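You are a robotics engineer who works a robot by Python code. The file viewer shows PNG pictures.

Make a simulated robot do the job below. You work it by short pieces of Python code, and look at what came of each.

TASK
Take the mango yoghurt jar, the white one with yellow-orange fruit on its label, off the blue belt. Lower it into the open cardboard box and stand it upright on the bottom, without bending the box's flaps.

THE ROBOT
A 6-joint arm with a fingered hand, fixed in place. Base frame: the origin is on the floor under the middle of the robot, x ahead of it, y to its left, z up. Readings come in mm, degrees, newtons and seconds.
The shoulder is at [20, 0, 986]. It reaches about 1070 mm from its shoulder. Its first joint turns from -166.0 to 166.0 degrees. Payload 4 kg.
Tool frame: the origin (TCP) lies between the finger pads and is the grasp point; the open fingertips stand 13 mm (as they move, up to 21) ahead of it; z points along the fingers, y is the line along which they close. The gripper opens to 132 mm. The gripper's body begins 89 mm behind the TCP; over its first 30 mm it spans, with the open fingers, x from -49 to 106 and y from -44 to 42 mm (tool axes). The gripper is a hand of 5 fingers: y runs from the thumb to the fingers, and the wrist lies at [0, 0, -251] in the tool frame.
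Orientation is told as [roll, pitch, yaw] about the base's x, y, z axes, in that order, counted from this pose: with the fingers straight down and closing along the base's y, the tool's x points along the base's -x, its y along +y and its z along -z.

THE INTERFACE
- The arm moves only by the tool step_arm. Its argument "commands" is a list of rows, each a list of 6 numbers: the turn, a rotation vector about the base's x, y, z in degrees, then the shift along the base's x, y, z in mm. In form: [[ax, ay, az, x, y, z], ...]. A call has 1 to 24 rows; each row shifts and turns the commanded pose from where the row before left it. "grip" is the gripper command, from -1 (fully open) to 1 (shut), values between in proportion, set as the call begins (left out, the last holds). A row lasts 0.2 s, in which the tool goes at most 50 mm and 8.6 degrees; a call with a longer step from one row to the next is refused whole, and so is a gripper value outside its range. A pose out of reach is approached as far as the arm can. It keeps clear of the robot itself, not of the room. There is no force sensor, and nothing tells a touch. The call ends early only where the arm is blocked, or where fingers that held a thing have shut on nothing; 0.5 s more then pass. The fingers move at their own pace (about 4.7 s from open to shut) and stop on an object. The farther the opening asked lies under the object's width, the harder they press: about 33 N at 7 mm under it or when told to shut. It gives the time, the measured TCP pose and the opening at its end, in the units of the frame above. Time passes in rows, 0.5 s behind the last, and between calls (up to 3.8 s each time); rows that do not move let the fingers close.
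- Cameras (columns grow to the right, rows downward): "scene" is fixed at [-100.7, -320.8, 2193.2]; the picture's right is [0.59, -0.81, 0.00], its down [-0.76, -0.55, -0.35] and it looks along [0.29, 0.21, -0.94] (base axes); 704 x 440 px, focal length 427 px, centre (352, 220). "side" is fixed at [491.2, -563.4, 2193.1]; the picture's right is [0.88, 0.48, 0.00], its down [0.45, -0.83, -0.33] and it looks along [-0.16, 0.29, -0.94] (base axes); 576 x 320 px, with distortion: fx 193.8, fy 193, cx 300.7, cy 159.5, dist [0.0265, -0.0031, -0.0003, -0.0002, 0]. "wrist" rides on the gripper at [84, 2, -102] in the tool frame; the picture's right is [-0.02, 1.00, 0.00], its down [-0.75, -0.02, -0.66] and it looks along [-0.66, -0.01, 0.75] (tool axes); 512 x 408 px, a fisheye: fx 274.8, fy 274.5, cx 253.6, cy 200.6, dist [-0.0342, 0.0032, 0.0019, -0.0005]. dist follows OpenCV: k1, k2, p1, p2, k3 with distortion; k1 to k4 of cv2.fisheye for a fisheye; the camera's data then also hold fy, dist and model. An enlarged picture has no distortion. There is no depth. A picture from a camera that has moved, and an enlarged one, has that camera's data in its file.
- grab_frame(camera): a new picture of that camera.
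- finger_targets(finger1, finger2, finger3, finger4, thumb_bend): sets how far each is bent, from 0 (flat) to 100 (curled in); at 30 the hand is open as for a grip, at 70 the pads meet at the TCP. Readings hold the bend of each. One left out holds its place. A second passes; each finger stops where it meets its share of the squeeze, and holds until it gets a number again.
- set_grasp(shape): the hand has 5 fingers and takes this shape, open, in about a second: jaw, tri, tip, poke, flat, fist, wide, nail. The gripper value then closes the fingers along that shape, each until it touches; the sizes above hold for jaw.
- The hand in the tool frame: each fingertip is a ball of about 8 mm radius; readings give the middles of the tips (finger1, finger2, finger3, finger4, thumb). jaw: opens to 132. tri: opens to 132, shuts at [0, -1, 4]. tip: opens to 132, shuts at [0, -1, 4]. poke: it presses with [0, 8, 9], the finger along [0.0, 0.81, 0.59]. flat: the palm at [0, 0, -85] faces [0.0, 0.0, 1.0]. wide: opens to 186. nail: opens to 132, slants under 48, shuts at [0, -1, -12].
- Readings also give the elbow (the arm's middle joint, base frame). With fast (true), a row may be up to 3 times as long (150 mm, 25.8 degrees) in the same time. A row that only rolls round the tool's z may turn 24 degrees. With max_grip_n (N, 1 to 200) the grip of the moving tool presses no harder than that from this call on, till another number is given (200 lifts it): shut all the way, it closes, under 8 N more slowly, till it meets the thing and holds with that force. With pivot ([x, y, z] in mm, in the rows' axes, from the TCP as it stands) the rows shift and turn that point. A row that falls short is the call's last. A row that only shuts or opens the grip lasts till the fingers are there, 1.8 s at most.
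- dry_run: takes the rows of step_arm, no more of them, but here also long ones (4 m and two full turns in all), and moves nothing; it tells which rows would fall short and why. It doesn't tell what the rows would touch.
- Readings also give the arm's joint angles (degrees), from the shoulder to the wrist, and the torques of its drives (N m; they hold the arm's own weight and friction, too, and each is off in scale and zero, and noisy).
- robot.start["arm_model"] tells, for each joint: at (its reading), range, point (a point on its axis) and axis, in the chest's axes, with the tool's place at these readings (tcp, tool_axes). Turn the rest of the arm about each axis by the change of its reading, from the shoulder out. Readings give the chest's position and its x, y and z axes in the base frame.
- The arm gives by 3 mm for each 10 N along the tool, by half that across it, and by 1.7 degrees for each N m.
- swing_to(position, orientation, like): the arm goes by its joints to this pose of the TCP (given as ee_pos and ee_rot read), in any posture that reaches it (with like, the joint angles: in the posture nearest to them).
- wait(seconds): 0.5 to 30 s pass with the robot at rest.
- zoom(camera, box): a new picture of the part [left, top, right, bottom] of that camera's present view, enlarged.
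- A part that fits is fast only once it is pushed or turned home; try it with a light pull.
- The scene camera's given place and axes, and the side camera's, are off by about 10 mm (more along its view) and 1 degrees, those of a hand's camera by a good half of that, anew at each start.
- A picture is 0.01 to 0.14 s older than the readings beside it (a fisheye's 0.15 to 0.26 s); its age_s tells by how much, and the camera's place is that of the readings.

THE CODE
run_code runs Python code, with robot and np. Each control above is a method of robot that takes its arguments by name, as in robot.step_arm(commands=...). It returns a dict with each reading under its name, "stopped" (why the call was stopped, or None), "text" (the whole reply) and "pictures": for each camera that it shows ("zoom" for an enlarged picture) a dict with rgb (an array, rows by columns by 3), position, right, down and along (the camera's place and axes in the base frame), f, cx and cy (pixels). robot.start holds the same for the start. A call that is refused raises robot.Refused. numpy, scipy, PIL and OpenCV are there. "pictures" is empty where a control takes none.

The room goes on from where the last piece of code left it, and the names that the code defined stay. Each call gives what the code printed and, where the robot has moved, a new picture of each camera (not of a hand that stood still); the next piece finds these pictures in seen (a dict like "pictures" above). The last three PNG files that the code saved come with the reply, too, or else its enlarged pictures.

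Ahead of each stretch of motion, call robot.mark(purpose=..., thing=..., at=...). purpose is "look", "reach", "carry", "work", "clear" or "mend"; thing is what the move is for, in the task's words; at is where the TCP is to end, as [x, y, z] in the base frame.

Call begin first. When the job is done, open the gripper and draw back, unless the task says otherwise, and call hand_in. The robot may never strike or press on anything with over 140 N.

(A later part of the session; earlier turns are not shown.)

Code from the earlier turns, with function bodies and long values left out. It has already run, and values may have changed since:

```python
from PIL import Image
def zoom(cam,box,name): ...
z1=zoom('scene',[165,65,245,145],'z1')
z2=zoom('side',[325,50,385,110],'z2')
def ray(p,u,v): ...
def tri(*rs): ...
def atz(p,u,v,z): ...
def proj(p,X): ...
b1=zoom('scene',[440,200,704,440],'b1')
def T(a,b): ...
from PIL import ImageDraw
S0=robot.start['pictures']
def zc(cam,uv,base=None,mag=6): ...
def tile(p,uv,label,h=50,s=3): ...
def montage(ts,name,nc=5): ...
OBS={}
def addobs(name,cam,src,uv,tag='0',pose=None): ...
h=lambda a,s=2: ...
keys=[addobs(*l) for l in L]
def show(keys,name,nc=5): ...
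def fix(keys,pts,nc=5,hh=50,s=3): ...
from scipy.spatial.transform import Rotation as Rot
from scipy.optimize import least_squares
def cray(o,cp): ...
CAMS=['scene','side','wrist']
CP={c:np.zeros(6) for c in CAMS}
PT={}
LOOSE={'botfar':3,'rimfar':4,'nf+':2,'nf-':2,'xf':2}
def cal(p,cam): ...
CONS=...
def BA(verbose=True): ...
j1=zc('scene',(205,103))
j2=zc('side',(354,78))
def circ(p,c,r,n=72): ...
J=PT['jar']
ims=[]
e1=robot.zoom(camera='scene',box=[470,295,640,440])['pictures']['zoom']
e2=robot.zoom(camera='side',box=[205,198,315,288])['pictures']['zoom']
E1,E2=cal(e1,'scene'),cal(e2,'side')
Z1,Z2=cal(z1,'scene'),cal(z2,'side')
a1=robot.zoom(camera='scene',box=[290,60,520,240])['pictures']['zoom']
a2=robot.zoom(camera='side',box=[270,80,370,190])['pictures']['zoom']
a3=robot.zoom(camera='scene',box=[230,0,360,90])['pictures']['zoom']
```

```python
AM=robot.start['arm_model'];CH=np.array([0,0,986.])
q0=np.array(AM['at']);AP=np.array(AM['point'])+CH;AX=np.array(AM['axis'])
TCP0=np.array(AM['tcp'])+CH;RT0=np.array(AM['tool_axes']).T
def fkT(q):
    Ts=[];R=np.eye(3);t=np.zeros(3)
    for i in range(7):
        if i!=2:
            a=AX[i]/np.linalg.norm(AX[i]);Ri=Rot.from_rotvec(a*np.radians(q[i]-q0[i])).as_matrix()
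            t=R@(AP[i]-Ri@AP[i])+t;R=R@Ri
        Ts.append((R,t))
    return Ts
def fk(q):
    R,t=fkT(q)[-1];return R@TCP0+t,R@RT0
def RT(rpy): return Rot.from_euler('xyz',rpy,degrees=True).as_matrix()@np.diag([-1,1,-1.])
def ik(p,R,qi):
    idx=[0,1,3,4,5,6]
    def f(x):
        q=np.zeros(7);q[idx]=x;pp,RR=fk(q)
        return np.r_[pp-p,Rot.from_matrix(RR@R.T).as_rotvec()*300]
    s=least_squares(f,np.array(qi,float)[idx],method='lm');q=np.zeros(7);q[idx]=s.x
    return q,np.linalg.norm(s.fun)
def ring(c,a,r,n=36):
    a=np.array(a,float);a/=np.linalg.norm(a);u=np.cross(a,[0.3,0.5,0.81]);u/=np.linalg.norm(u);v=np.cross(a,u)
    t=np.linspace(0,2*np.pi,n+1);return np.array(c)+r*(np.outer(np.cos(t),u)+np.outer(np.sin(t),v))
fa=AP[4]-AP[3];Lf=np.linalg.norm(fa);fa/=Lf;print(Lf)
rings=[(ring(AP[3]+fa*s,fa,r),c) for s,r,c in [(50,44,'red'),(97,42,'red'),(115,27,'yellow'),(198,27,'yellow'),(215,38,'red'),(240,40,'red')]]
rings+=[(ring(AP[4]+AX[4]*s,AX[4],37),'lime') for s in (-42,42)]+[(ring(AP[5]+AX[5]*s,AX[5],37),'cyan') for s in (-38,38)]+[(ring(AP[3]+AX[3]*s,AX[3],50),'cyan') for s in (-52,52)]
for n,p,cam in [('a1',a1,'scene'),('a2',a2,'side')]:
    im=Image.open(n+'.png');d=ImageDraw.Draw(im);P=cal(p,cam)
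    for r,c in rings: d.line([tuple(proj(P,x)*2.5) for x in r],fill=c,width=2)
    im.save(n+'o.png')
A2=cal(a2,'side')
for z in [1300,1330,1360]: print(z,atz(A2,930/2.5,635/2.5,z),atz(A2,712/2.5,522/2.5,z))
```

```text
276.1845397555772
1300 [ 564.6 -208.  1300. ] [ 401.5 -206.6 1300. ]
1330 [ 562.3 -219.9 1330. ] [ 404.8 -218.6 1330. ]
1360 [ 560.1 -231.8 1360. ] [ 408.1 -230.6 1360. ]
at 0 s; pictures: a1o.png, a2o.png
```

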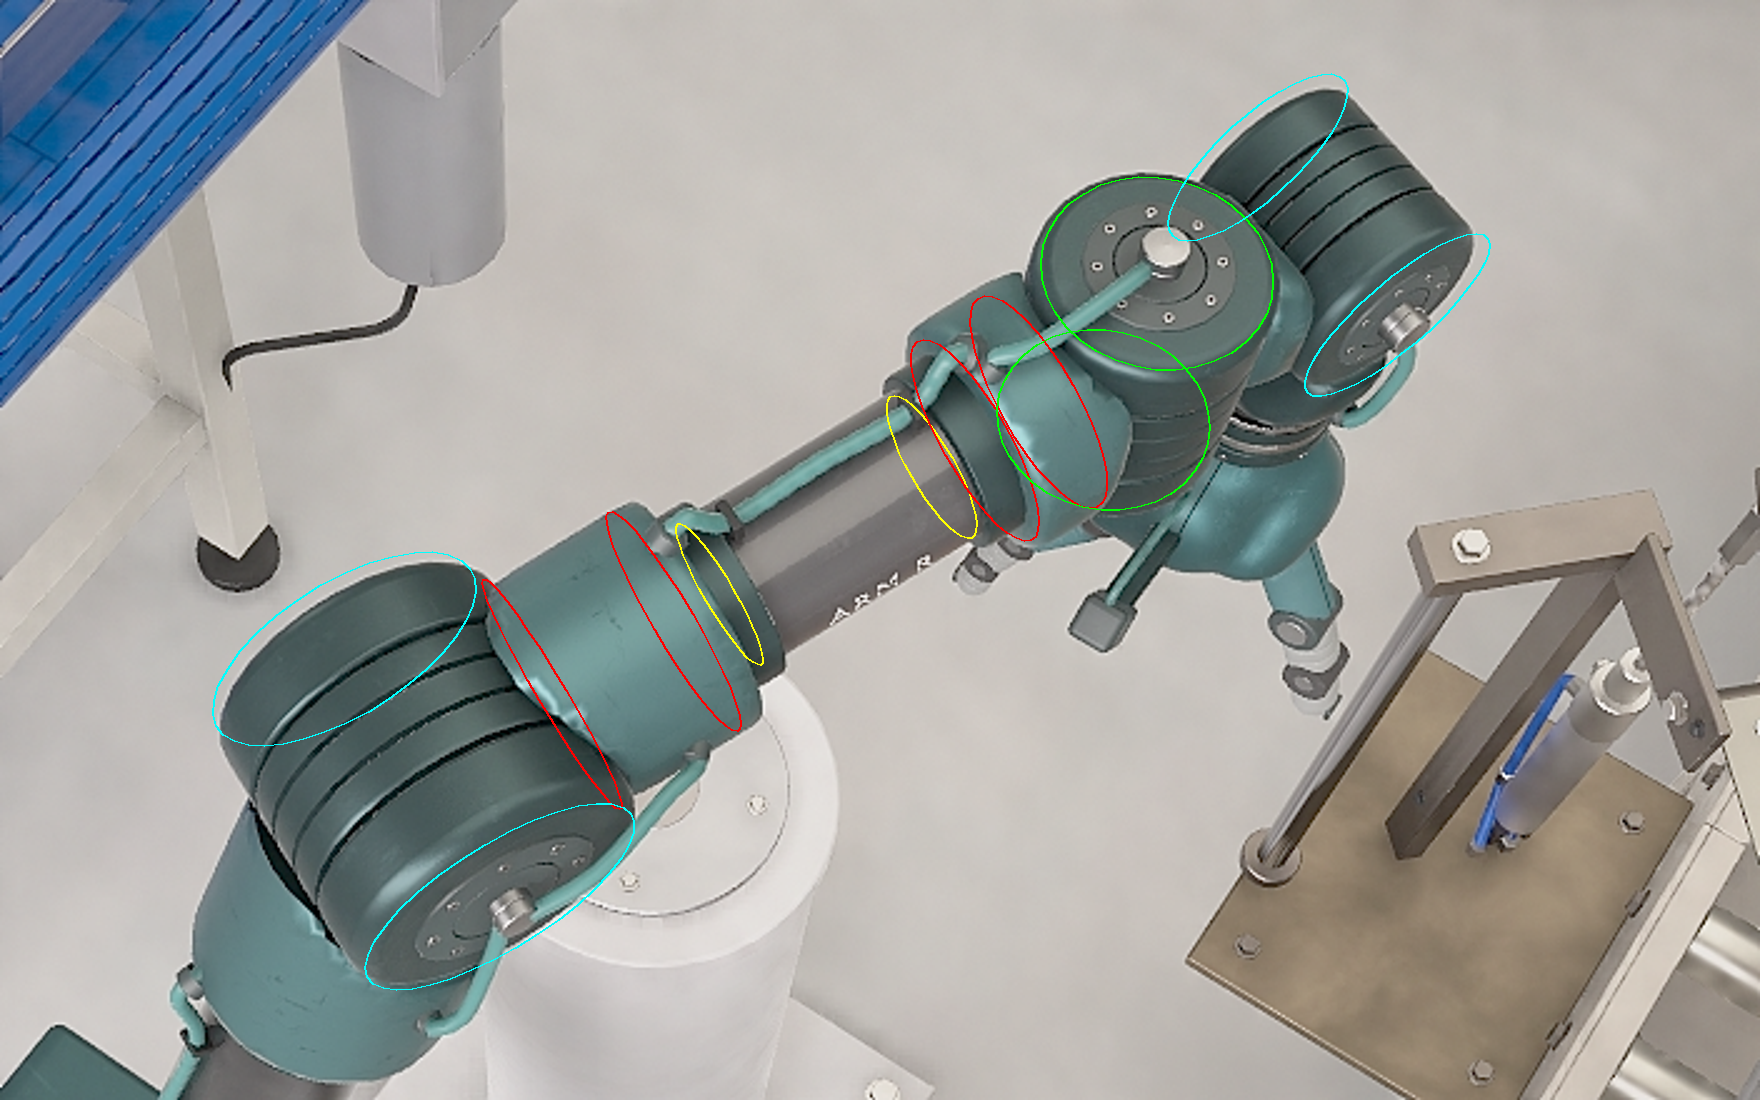

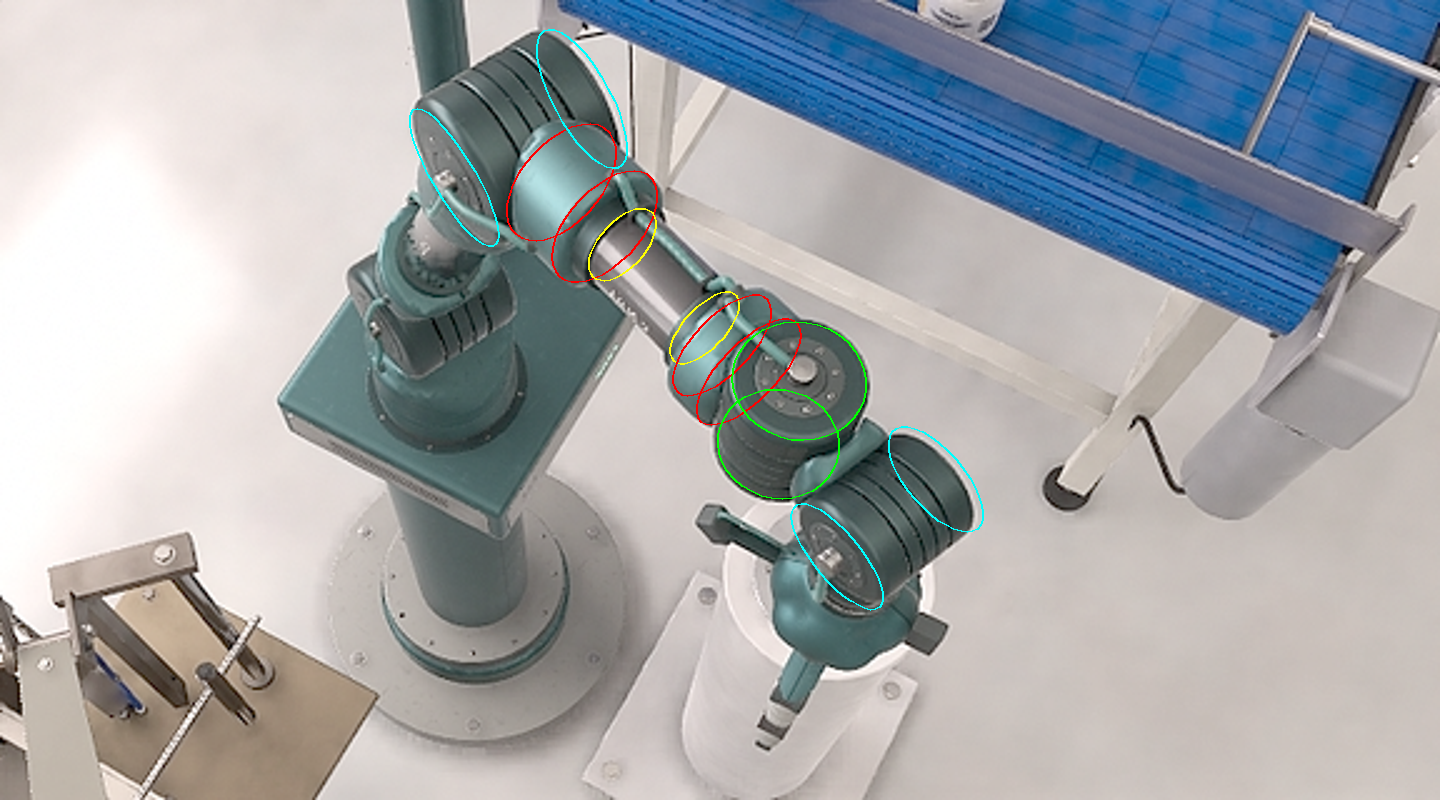

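```python
def cyl(c,a,r,s0,s1,ds=6):
    return np.concatenate([ring(np.array(c)+np.array(a)*s,a,r,40) for s in np.linspace(s0,s1,max(2,int(abs(s1-s0)/ds)+1))])
FORE=np.concatenate([cyl(AP[3],fa,r,s0,s1) for s0,s1,r in [(0,105,44),(105,120,32),(120,200,28),(200,215,32),(215,260,41)]]+[cyl(AP[4],AX[4],40,-42,42),cyl(AP[3],AX[3],52,-52,52)])
FAT=cyl(AP[3],fa,43,0,276)
W5=cyl(AP[5],AX[5],36,-38,38)
def flapd(P,tip=(-577,1020),hinge=(-656,897)):
    # signed distance in the y-z plane to the solid under the near flap / behind the near wall
    p=P[:,1:];poly=[np.array([tip[0]+5,tip[1]-300.]),np.array([tip[0]+5,tip[1]-2.]),np.array(tip,float),np.array(hinge,float),np.array([hinge[0],500.])]
    ds=[]
    for a,b in zip(poly[:-1],poly[1:]):
        t=np.clip((p-a)@(b-a)/((b-a)@(b-a)),0,1);ds.append(np.linalg.norm(p-a-np.outer(t,b-a),axis=1))
    d=np.min(ds,0)
    ins=(p[:,0]>hinge[0])&(p[:,0]<tip[0]+5)&(p[:,1]<np.interp(p[:,0],[hinge[0],tip[0]],[hinge[1],tip[1]]))
    return np.where(ins,-d,d)
def armclear(q,**k):
    Ts=fkT(q);f=lambda P,i:P@Ts[i][0].T+Ts[i][1]
    ax=f(AP[3]+np.outer(np.linspace(0,276,93),fa),3)
    return flapd(f(FORE,3),**k).min(),flapd(ax,**k).min()-43
qi=[78,60,0,50,0,60,100]
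for zw in [945,960,975]:
  for x in [60,130,180]:
    out=[]
    for y in [-700,-715,-730,-745,-760,-775]:
        q,e=ik(np.array([x,y,zw-251.3]),RT([0,0,90]),qi);c=armclear(q);out.append((y,round(c[0]),round(c[1])))
    print(zw,x,out)
print(q)
```

```text
945 60 [(-700, -8, -18), (-715, -7, -16), (-730, -1, -16), (-745, -1, -18), (-760, -4, -22), (-775, -6, -29)]
945 130 [(-700, -10, -21), (-715, -8, -19), (-730, -3, -19), (-745, -4, -22), (-760, -5, -27), (-775, -9, -35)]
945 180 [(-700, -11, -24), (-715, -10, -23), (-730, -6, -24), (-745, -6, -27), (-760, -8, -34), (-775, -11, -44)]
960 60 [(-700, -4, -9), (-715, -2, -7), (-730, 5, -6), (-745, 8, -8), (-760, 4, -11), (-775, -1, -18)]
960 130 [(-700, -5, -11), (-715, -4, -9), (-730, 3, -9), (-745, 4, -11), (-760, -1, -16), (-775, -4, -24)]
960 180 [(-700, -6, -14), (-715, -6, -13), (-730, 0, -14), (-745, -1, -17), (-760, -4, -23), (-775, -8, -33)]
975 60 [(-700, 4, 1), (-715, 6, 3), (-730, 11, 4), (-745, 18, 3), (-760, 14, -1), (-775, 7, -8)]
975 130 [(-700, 2, -1), (-715, 3, 1), (-730, 9, 1), (-745, 14, -1), (-760, 10, -6), (-775, 2, -14)]
975 180 [(-700, -1, -4), (-715, -1, -3), (-730, 7, -3), (-745, 9, -6), (-760, 3, -12), (-775, -4, -23)]
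[ 78.33879262  73.21601917   0.          39.96934087   0.00841848  66.80831025 101.64806249]
at 0 s; pictures: none, as the robot has not moved
```

```python
def big(p,name,s=2.5,g=0.75,crop=None):
    a=(255*(p['rgb']/255.)**g).astype(np.uint8);im=Image.fromarray(a)
    if crop: im=im.crop(crop)
    im=im.resize((int(im.width*s),int(im.height*s)),Image.BICUBIC)
    if name: im.save(name)
    return im
f1=zc('scene',proj(cal(S0['scene'],'scene'),[120,-610,990]))
f2=zc('side',proj(cal(S0['side'],'side'),[120,-610,990]))
big(f1,'f1.png',3,crop=(140,0,580,440));big(f2,'f2.png',6,crop=(180,70,400,250))
hd=zc('side',proj(cal(S0['side'],'side'),[503,-214,1300]));big(hd,'hd.png',5,crop=(170,40,410,280))
```

```text
at 0 s; pictures: f1.png, f2.png, hd.png
```

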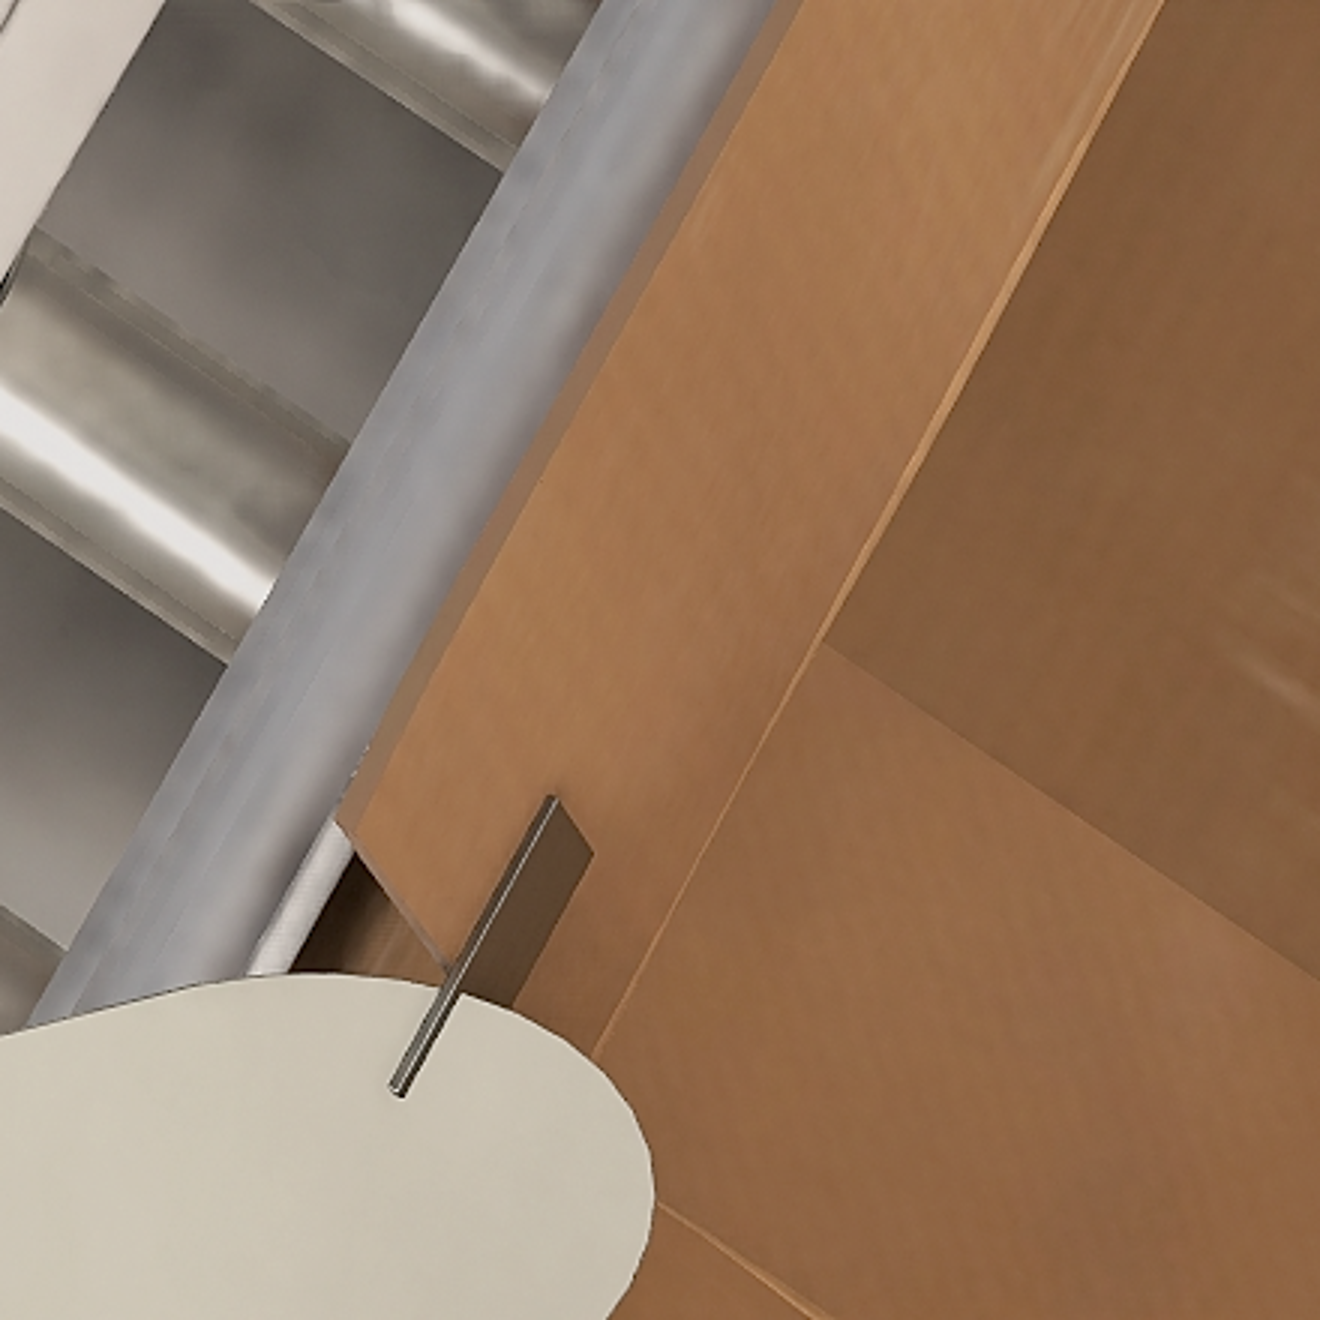

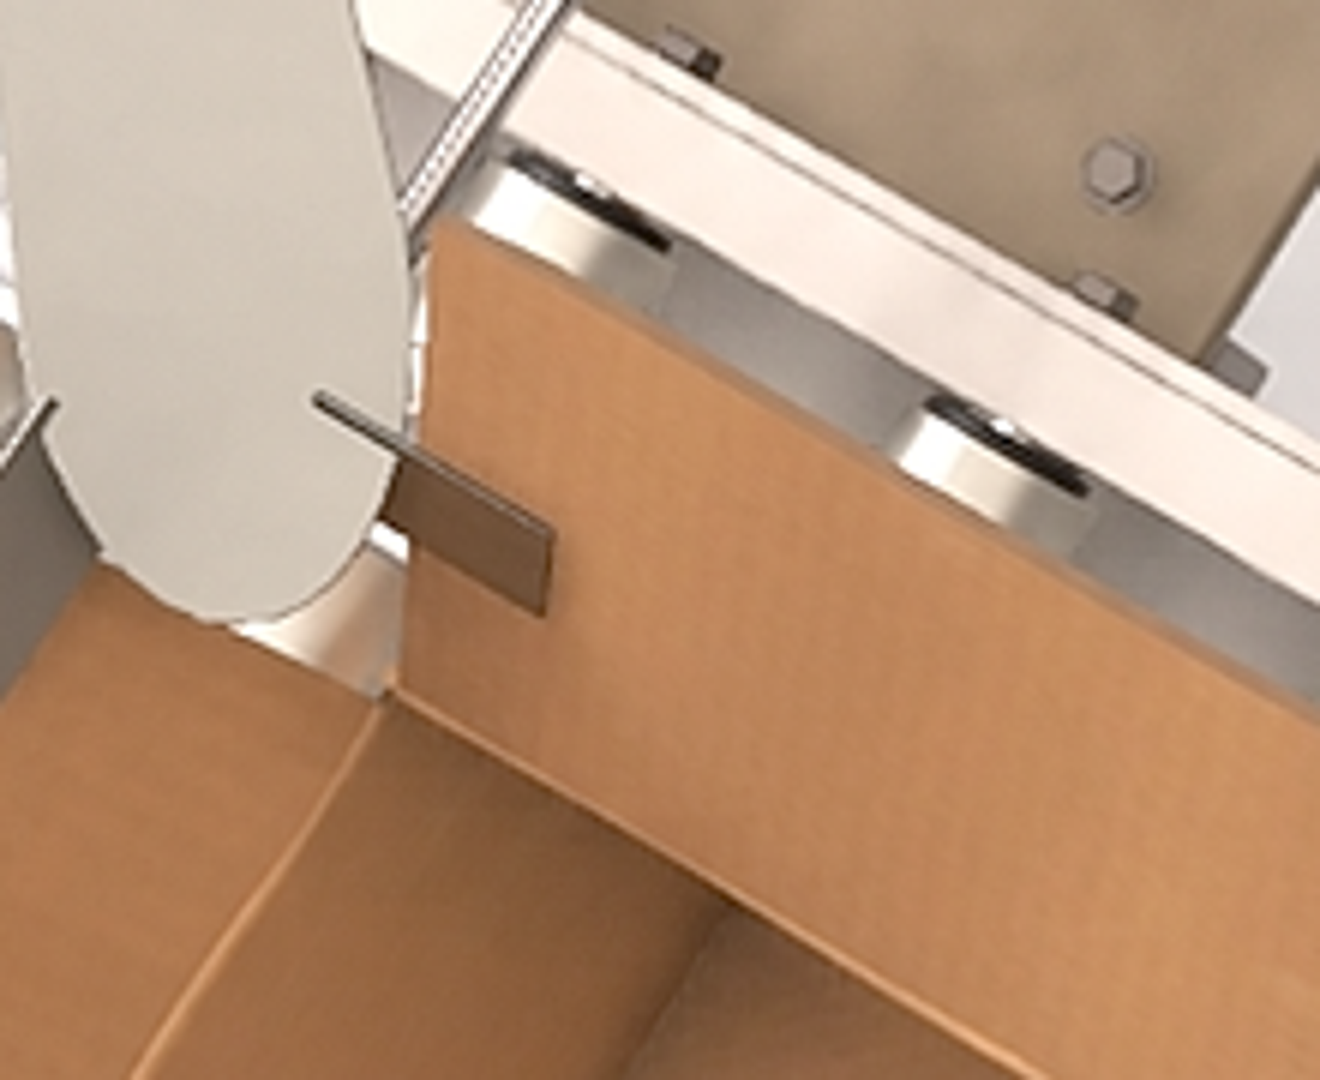

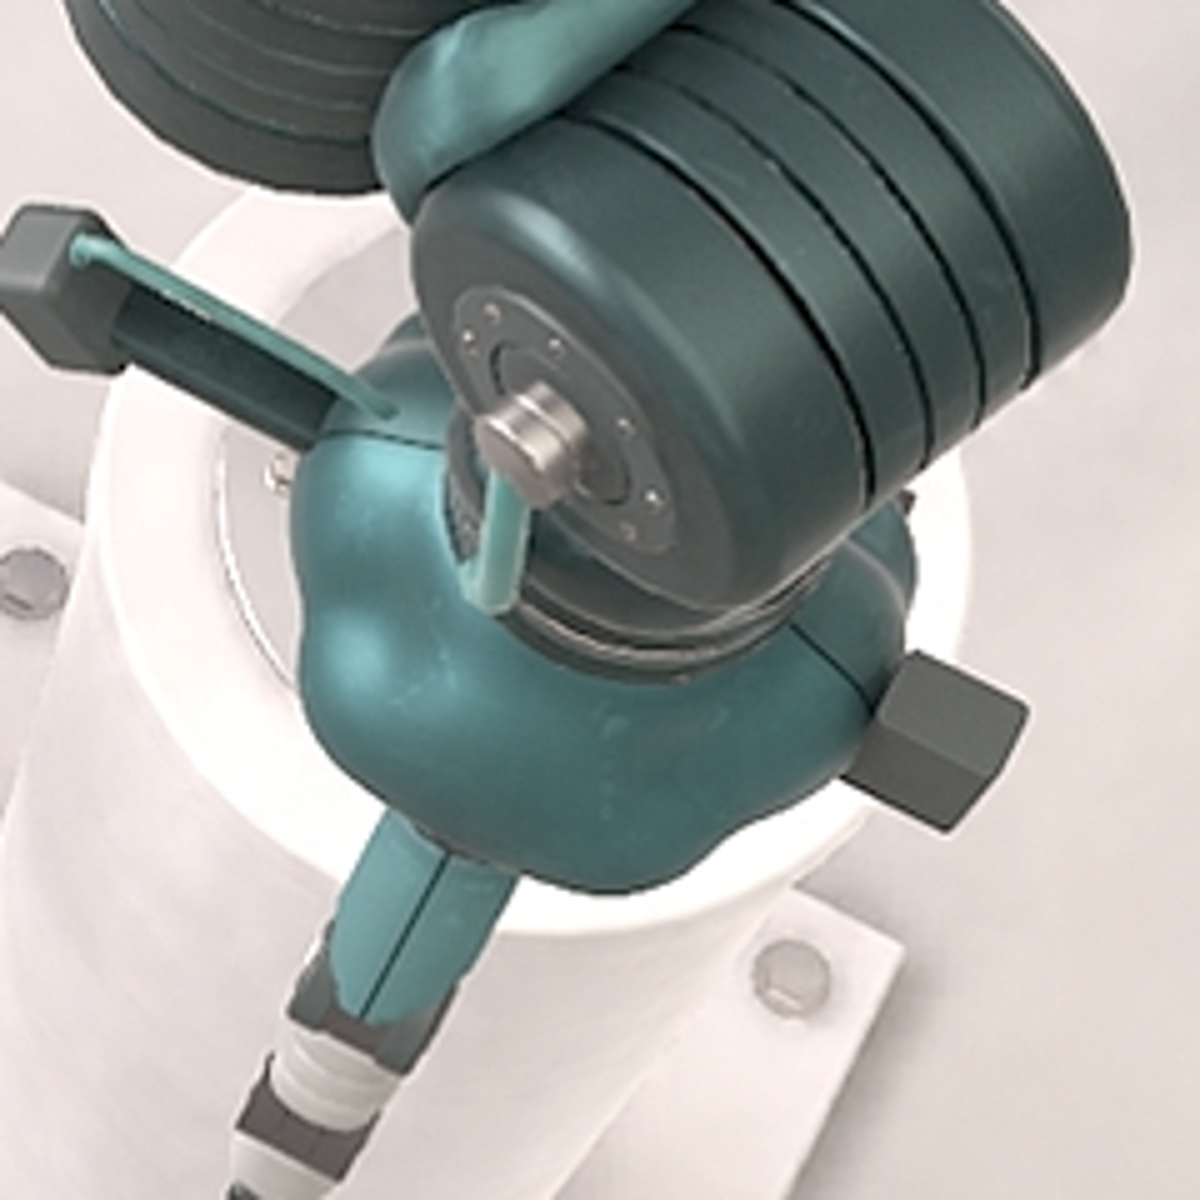

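```python
u1=lambda a:np.array([140+a[0]/3,a[1]/3]);u2=lambda a:np.array([180+a[0]/6,70+a[1]/6])
for n,a,b in [('nf-',(352,835),(434,232)),('nf-o',(335,821),(442,215)),('clipA',(398,1092),(318,399)),('clipB',(552,798),(553,533)),('clipD',(594,854),(544,616))]:
    OBS[(n,'scene','0')]=dict(p=f1,uv=u1(a));OBS[(n,'side','0')]=dict(p=f2,uv=u2(b))
L=[('tab','scene',e1,h((1212,256),2.5)),('tab','side',e2,h((911,759),2.5)),('fe1','scene',e1,h((1117,457),2.5)),('fe1','side',e2,h((793,681),2.5)),('fe2','scene',e1,h((902,908),2.5)),('fe2','side',e2,h((551,521),2.5)),
('b5','scene',b1,h((355,657))),('b5','side',f2,u2((1113,173))),('rail','scene',a3,h((1117,187),2.5)),('rail','side',a2,h((1400,226),2.5))]
keys=[addobs(*l) for l in L]
from PIL import ImageOps
montage([ImageOps.autocontrast(tile(dict(rgb=(255*(OBS[k]['p']['rgb']/255.)**0.6).astype(np.uint8)),OBS[k]['uv'],' '.join(k)),cutoff=4,preserve_tone=True) for k in keys],'m1.png')
BA()
F1,F2=cal(f1,'scene'),cal(f2,'side')
for z in [1010,1020,1030]:
    print(z,[atz(F1,*u1(a),z)[:2] for a in [(422,690),(542,478),(703,172),(803,0)]],[atz(F2,*u2(a),z)[:2] for a in [(600,308),(880,468),(1200,660),(1320,730)]])
```

```text
scene [-0.04  0.22  0.61 -1.06 -2.79  4.3 ] [0.2  0.23 0.32 4.18 4.18 8.6 ]
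side [ 0.31 -0.32 -0.64  7.25  3.15  1.12] [0.24 0.24 0.3  3.71 4.21 8.15]
wrist [ 0.1  -0.01  0.13 -0.57 -0.22 -4.74] [0.23 0.28 0.3  2.49 3.17 4.67]
J4cap [ 425.3 -183.  1503. ] [1.8 1.7 5.2] [0.2 0.2]
b3 [ 685.9 -329.   571.8] [4.5 4.7 7.4] [0.4 0.3 0.2]
b4 [ 697.2 -498.7  571.9] [4.8 5.1 7.4] [0.2 0.1 0.3]
b5 [  38.9 -501.6  576. ] [5.2 5.8 8.1] [0.2 0.4]
botfar [ 584.8 -936.8  626.5] [ 7.1  8.2 14.2] [0.1 0.1]
clipA [  51.5 -616.2  966.5] [4.7 5.2 6.2] [0. 0.]
clipB [ 100.3 -615.1  966.9] [4.4 5.  6.1] [0.1 0.1]
clipD [ 100.4 -628.9  946.7] [4.5 5.1 6.2] [0.3 0.4]
fA [ 644.9 -142.5   27.1] [ 6.1  6.9 10.7] [0.4 0.7 0.1]
fB [ 316.1 -143.8   27.2] [ 5.7  7.1 10.8] [0.3 0.5]
fC [314.2 185.9  27.2] [ 6.1  8.  10.8] [0.3 0.5]
fe1 [ 444.6 -939.8  621.5] [5.7 7.1 8.4] [0.1 0.2]
fe2 [ 211.9 -938.4  629.1] [5.8 7.3 8.4] [0.6 1. ]
jar [ 324.   577.8 1038.4] [5.2 7.  7.3] [0.3 0.6]
nf+ [ 584.5 -576.3 1016.9] [3.9 4.3 5.6] [0.3 0.4 0.2]
nf- [  71.1 -581.7 1017.9] [4.5 4.9 7.1] [0.1 0.2]
nf-o [  71.1 -578.6 1019.1] [4.4 4.8 5.9] [0.3 0.5]
p1 [508.3 -38.2 750.1] [4.2 4.2 9.2] [0.1 0.1]
p2 [422.1  -3.6 750.1] [3.9 4.4 9.2] [0. 0.]
pad1 [ 750.4 -485.1  977.8] [4.2 4.  5.9] [0.1 0.1]
pad2 [ -96.8 -489.6  972.1] [5.2 5.  6.1] [0. 0.]
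rail [ 804.1  480.9 1044.7] [5.6 6.6 7.1] [0.1 0.1]
rimfar [ 586.4 -936.9  896.9] [ 7.   8.3 13.2] [0.1 0.1]
tab [ 554.4 -938.9  621.7] [5.8 7.  8.5] [0.5 0.7]
top [ 751.2 -308.9  987. ] [4.  3.5 5.3] [0.6 0.7 0.1]
top2 [ -58.7 -352.1  986.7] [4.8 4.4 5.3] [0.3 0.7]
xf [ 644.7 -655.7 1020.4] [4.4 4.8 5.8] [0.2 0.3 0.1]
cons [-0.2 -0.1 -0.1 -0.  -0.1  0.3  0.  -0.4]
1010 [array([  95.3, -582. ]), array([ 131. , -582.1]), array([ 182.7, -580.6]), array([ 213.2, -581. ])] [array([  99.8, -578.9]), array([ 155.7, -578. ]), array([ 219.3, -578.2]), array([ 242.7, -578. ])]
1020 [array([  93.7, -579.8]), array([ 129.1, -579.8]), array([ 180.3, -578.4]), array([ 210.6, -578.8])] [array([ 103.2, -578.8]), array([ 158.6, -577.9]), array([ 221.7, -578.1]), array([ 244.9, -577.9])]
1030 [array([  92.1, -577.5]), array([ 127.2, -577.6]), array([ 177.9, -576.2]), array([ 207.9, -576.5])] [array([ 106.6, -578.7]), array([ 161.5, -577.8]), array([ 224.1, -577.9]), array([ 247.1, -577.7])]
at 0 s; pictures: m1.png
```

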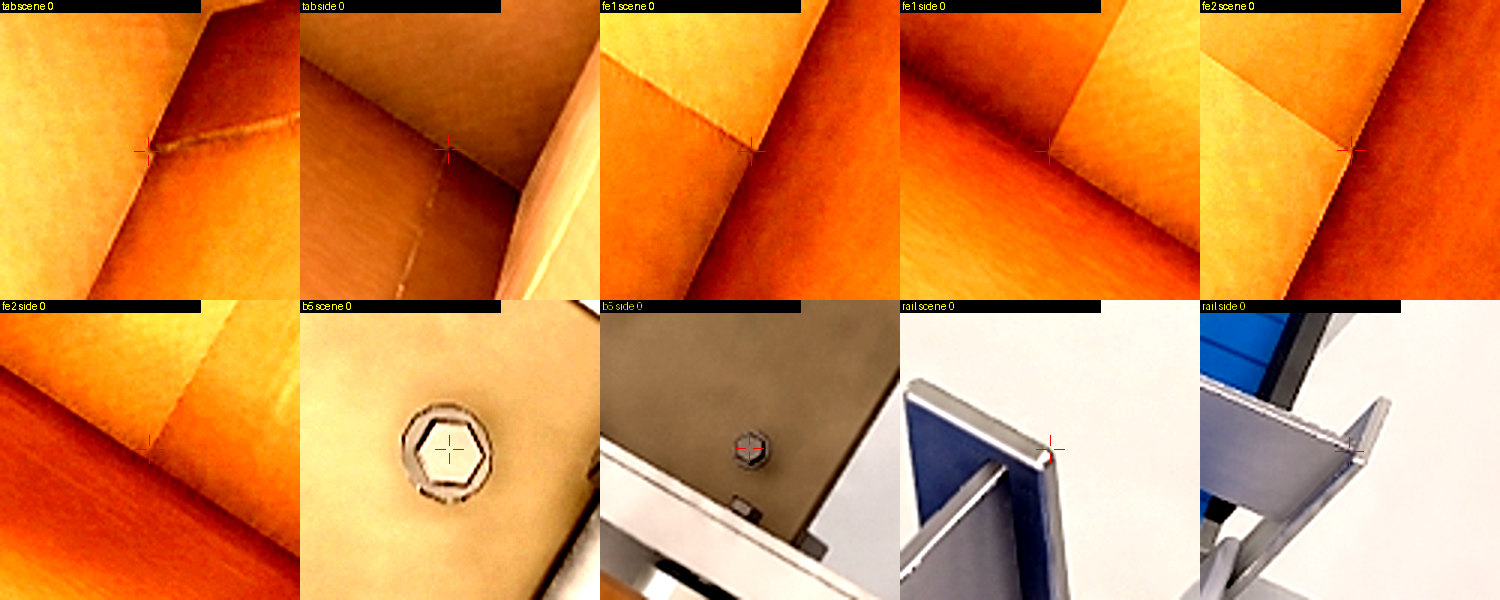

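```python
fix(keys,[(152,151),(447,147),(755,151),(1048,152),(1352,152),(146,457),(451,453),(747,449),(1046,457),(1361,456)])
OBS[('rail2','scene','0')]=dict(p=OBS[('rail','scene','0')]['p'],uv=OBS[('rail','scene','0')]['uv']+np.array([910-1046,386-457])/3)
OBS[('rail2','side','0')]=dict(p=OBS[('rail','side','0')]['p'],uv=OBS[('rail','side','0')]['uv']+np.array([1385-1361,401-456])/3)
CONS.append(lambda P:[(P['b5'][2]-P['b4'][2])/1,(P['fe1'][2]-P['fe2'][2])/1,(P['tab'][2]-P['fe1'][2])/1.5])
BA()
def sd_cyl(P,c,a,r,s0,s1):
    v=P-c;s=v@a;rr=np.linalg.norm(v-np.outer(s,a),axis=1)
    d=np.stack([rr-r,np.abs(s-(s0+s1)/2)-(s1-s0)/2],1)
    return np.minimum(d.max(1),0)+np.linalg.norm(np.maximum(d,0),axis=1)
def sd_box(P,lo,hi,rd=0):
    lo,hi=np.array(lo)+rd,np.array(hi)-rd;d=np.abs(P-(lo+hi)/2)-(hi-lo)/2
    return np.minimum(d.max(1),0)+np.linalg.norm(np.maximum(d,0),axis=1)-rd
def quad(a,b,c,ds=5):
    a,b,c=map(lambda x:np.array(x,float),(a,b,c))
    U,V=np.meshgrid(np.linspace(0,1,int(np.linalg.norm(b-a)/ds)+2),np.linspace(0,1,int(np.linalg.norm(c-a)/ds)+2))
    return a+np.outer(U.ravel(),b-a)+np.outer(V.ravel(),c-a)
OB=np.concatenate([quad((71,-578,1020),(260,-578,1020),(71,-656,899),4),quad((-15,-657,1020),(-15,-880,1020),(70,-657,899)),
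 quad((71,-657,899),(300,-657,899),(71,-657,690),8),quad((71,-657,899),(71,-880,899),(71,-657,690),8),quad((51,-616,967),(100,-615,967),(51,-630,947)),quad((62,-630,955),(25,-660,955),(0,-560,975))])
def clear(q,w=90):
    Ts=fkT(q);inv=lambda i:(OB-Ts[i][1])@Ts[i][0]
    P=inv(3);A4=AX[4]/np.linalg.norm(AX[4])
    c={'fore':min([sd_cyl(P,AP[3],fa,r,s0,s1).min() for s0,s1,r in [(0,105,44),(105,120,32),(120,200,28),(200,215,32),(215,260,41)]]),
       'j4':sd_cyl(P,AP[4],A4,40,-42,42).min(),'j5':sd_cyl(inv(4),AP[5],AX[5],36,-50,38).min()}
    p,R=fk(q);P=(OB-p)@R
    c['hand']=min(sd_box(P,(-52,-45,-165),(52,45,-85),12).min(),sd_cyl(P,np.zeros(3),np.array([0,0,1.]),38,-230,-138).min(),sd_box(P,(-74,-10,-138),(-45,10,-100)).min(),sd_box(P,(45,-13,-135),(112,14,-90)).min(),
      sd_box(P,(-47,0,-90),(47,w/2+20,21),6).min(),sd_box(P,(-12,-w/2-22,-90),(12,0,21),6).min())
    return c
from scipy.optimize import minimize
ZG=625+87-8
def pose(v,zg=ZG):
    R=Rot.from_rotvec(np.radians([v[2],v[3],0])).as_matrix()@RT([0,0,v[4]]);return np.array([v[0],v[1],zg])-R@[0,0,12.],R
for yaw in [90,120,150,180,210]:
  for x in [140,155]:
    for y in [-735,-742]:
        q,e=ik(*pose([x,y,0,0,yaw]),[80,60,0,50,0,60,190-yaw]);print(yaw,x,y,{k:round(a,1) for k,a in clear(q).items()})
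for yaw in [100,150,205]:
    def f(v):
        q,e=ik(*pose(v),[80,60,0,50,0,60,190-v[4]]);c=clear(q);c['hand']-=3
        return -min(min(c.values()),v[0]-71-44-3,-657-v[1]-44-3)
    s=minimize(f,[155,-740,0.,-5,yaw],method='Nelder-Mead',options=dict(maxfev=500,initial_simplex=np.array([155,-740,0,-5,yaw])+np.r_[np.zeros((1,5)),np.diag([8,5,3,3,10])]))
    q,e=ik(*pose(s.x),[80,60,0,50,0,60,190-yaw]);print(s.x.round(1),{k:round(a,1) for k,a in clear(q).items()},q.round(1))
```

```text
scene [-0.01  0.23  0.59 -1.53 -1.84  3.52] [0.2  0.23 0.32 4.17 4.09 8.55]
side [ 0.33 -0.32 -0.67  7.26  3.79  1.19] [0.24 0.23 0.3  3.65 4.2  8.12]
wrist [ 0.09 -0.03  0.13 -0.45 -0.22 -4.77] [0.23 0.28 0.3  2.48 3.16 4.66]
J4cap [ 425.3 -183.  1502.4] [1.8 1.7 5.1] [0.  0.1]
b3 [ 685.5 -329.1  573.3] [4.4 4.7 7.2] [0.5 0.4 0.3]
b4 [ 696.8 -498.6  573.5] [4.7 5.1 7.2] [0.1 0.2 0.1]
b5 [  38.3 -502.6  573.7] [5.1 5.8 7.2] [0.5 0.9]
botfar [ 584.9 -937.   626.6] [ 7.   8.2 14.2] [0. 0.]
clipA [  51.3 -616.8  965.3] [4.6 5.1 6.1] [0.1 0.2]
clipB [ 100.2 -615.6  965.8] [4.4 5.  6.1] [0.  0.1]
clipD [ 100.2 -629.4  945.6] [4.4 5.1 6.2] [0.4 0.6]
fA [ 644.9 -142.6   28.2] [ 5.9  6.9 10.6] [0.4 0.6 0.1]
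fB [ 316.1 -144.    28.2] [ 5.5  7.1 10.6] [0.3 0.5]
fC [314.1 185.7  28.2] [ 5.9  8.  10.7] [0.4 0.6]
fe1 [ 444.3 -939.5  624.5] [5.5 6.9 7.8] [0.2 0.4]
fe2 [ 212.4 -941.3  624.5] [5.7 7.2 7.8] [0.1 0.1]
jar [ 323.7  578.4 1037.9] [5.2 6.9 7.2] [0.2 0.4]
nf+ [ 584.5 -576.6 1016.8] [3.9 4.3 5.6] [0.2 0.4 0.2]
nf- [  70.9 -582.2 1016.8] [4.4 4.9 7. ] [0.1 0.1]
nf-o [  71.  -579.1 1018. ] [4.3 4.8 5.9] [0.2 0.3]
p1 [508.6 -38.1 749.3] [4.1 4.2 9.2] [0.1 0.1]
p2 [422.2  -3.4 749.3] [3.8 4.4 9.1] [0. 0.]
pad1 [ 750.4 -485.2  978.1] [4.1 4.  5.9] [0. 0.]
pad2 [ -97.2 -490.   970.8] [5.1 5.  6. ] [0.  0.1]
rail [ 810.4  488.7 1034.7] [5.7 6.7 7.1] [0.6 0.9]
rail2 [ 812.7  524.1 1030.1] [5.8 6.9 7.2] [0.2 0.3]
rimfar [ 586.6 -937.2  896.8] [ 7.   8.3 13.2] [0. 0.]
tab [ 553.7 -938.4  624.7] [5.7 6.9 7.8] [0.3 0.4]
top [ 751.5 -309.   986.8] [3.9 3.5 5.3] [0.7 0.8 0.1]
top2 [ -59.1 -352.4  986.4] [4.8 4.4 5.3] [0.5 1. ]
xf [ 644.8 -655.9 1020.5] [4.3 4.7 5.8] [0.2 0.2 0.1]
cons [-0.2 -0.1 -0.1 -0.  -0.2  0.4 -0.  -0.3  0.2 -0.   0.1]
90 140 -735 {'fore': np.float64(6.8), 'j4': np.float64(18.5), 'j5': np.float64(34.9), 'hand': np.float64(4.0)}
90 140 -742 {'fore': np.float64(8.0), 'j4': np.float64(22.1), 'j5': np.float64(34.9), 'hand': np.float64(4.0)}
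90 155 -735 {'fore': np.float64(6.2), 'j4': np.float64(17.8), 'j5': np.float64(47.0), 'hand': np.float64(4.0)}
90 155 -742 {'fore': np.float64(6.6), 'j4': np.float64(21.3), 'j5': np.float64(47.0), 'hand': np.float64(11.0)}
120 140 -735 {'fore': np.float64(6.9), 'j4': np.float64(18.5), 'j5': np.float64(34.9), 'hand': np.float64(-7.0)}
120 140 -742 {'fore': np.float64(8.0), 'j4': np.float64(22.1), 'j5': np.float64(34.9), 'hand': np.float64(-7.9)}
120 155 -735 {'fore': np.float64(6.2), 'j4': np.float64(17.8), 'j5': np.float64(47.0), 'hand': np.float64(6.4)}
120 155 -742 {'fore': np.float64(6.6), 'j4': np.float64(21.3), 'j5': np.float64(47.0), 'hand': np.float64(6.4)}
150 140 -735 {'fore': np.float64(6.9), 'j4': np.float64(18.5), 'j5': np.float64(34.9), 'hand': np.float64(-1.1)}
150 140 -742 {'fore': np.float64(8.0), 'j4': np.float64(22.1), 'j5': np.float64(34.9), 'hand': np.float64(-0.5)}
150 155 -735 {'fore': np.float64(6.2), 'j4': np.float64(17.8), 'j5': np.float64(47.0), 'hand': np.float64(13.2)}
150 155 -742 {'fore': np.float64(6.6), 'j4': np.float64(21.3), 'j5': np.float64(47.0), 'hand': np.float64(13.4)}
180 140 -735 {'fore': np.float64(6.9), 'j4': np.float64(18.6), 'j5': np.float64(34.9), 'hand': np.float64(-5.0)}
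180 140 -742 {'fore': np.float64(8.0), 'j4': np.float64(22.1), 'j5': np.float64(34.9), 'hand': np.float64(-5.0)}
180 155 -735 {'fore': np.float64(6.2), 'j4': np.float64(17.8), 'j5': np.float64(47.0), 'hand': np.float64(10.0)}
180 155 -742 {'fore': np.float64(6.6), 'j4': np.float64(21.3), 'j5': np.float64(47.0), 'hand': np.float64(10.0)}
210 140 -735 {'fore': np.float64(6.9), 'j4': np.float64(18.6), 'j5': np.float64(34.9), 'hand': np.float64(2.4)}
210 140 -742 {'fore': np.float64(8.0), 'j4': np.float64(22.1), 'j5': np.float64(34.9), 'hand': np.float64(1.6)}
210 155 -735 {'fore': np.float64(6.2), 'j4': np.float64(17.8), 'j5': np.float64(47.0), 'hand': np.float64(10.8)}
210 155 -742 {'fore': np.float64(6.6), 'j4': np.float64(21.4), 'j5': np.float64(47.0), 'hand': np.float64(15.0)}
[ 151.1 -738.7    1.4   -2.6   90.4] {'fore': np.float64(7.4), 'j4': np.float64(24.4), 'j5': np.float64(33.8), 'hand': np.float64(10.4)} [ 81.5  66.7   0.   56.5  -5.2  57.6 102.5]
[ 159.4 -737.8   -0.2   -3.5  149.1] {'fore': np.float64(8.5), 'j4': np.float64(20.3), 'j5': np.float64(37.4), 'hand': np.float64(11.5)} [81.2 65.6  0.  59.1 -5.9 54.4 44.5]
[ 159.3 -743.3   -1.4   -3.7  212.3] {'fore': np.float64(8.4), 'j4': np.float64(20.3), 'j5': np.float64(36.7), 'hand': np.float64(11.4)} [ 81.2  65.6   0.   59.1  -5.7  53.2 -18.9]
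at 0 s; pictures: none, as the robot has not moved
```

```python
st=robot.start
def tipsW(st):
    return np.array(st['ee_pos'])+np.array(st['fingertips'])@RT(st['ee_rot']).T
FT=np.array([[35.4,74,5.2],[11.8,74,5.2],[-11.8,74,5.2],[-35.4,74,5.2],[0,-76.2,3.3]])
TW=np.array(st['ee_pos'])+FT@RT(st['ee_rot']).T
t1=robot.zoom(camera='wrist',box=[330,95,480,250])['pictures']['zoom']
t2=robot.zoom(camera='wrist',box=[70,155,170,240])['pictures']['zoom']
def balls(p,im,s,TW,rs=(8,8,8,8,9),col='red',cam='wrist',off=(0,0)):
    d=ImageDraw.Draw(im);P=cal(p,cam)
    for c,r in zip(TW,rs):
        d.line([tuple((proj(P,x)-off)*s) for x in ring(c,c-P['position'],r)],fill=col)
for n,p in [('t1',t1),('t2',t2)]:
    im=big(p,None,3,1);balls(p,im,3,TW);im.save(n+'.png')
```

```text
at 0 s; pictures: t1.png, t2.png
```

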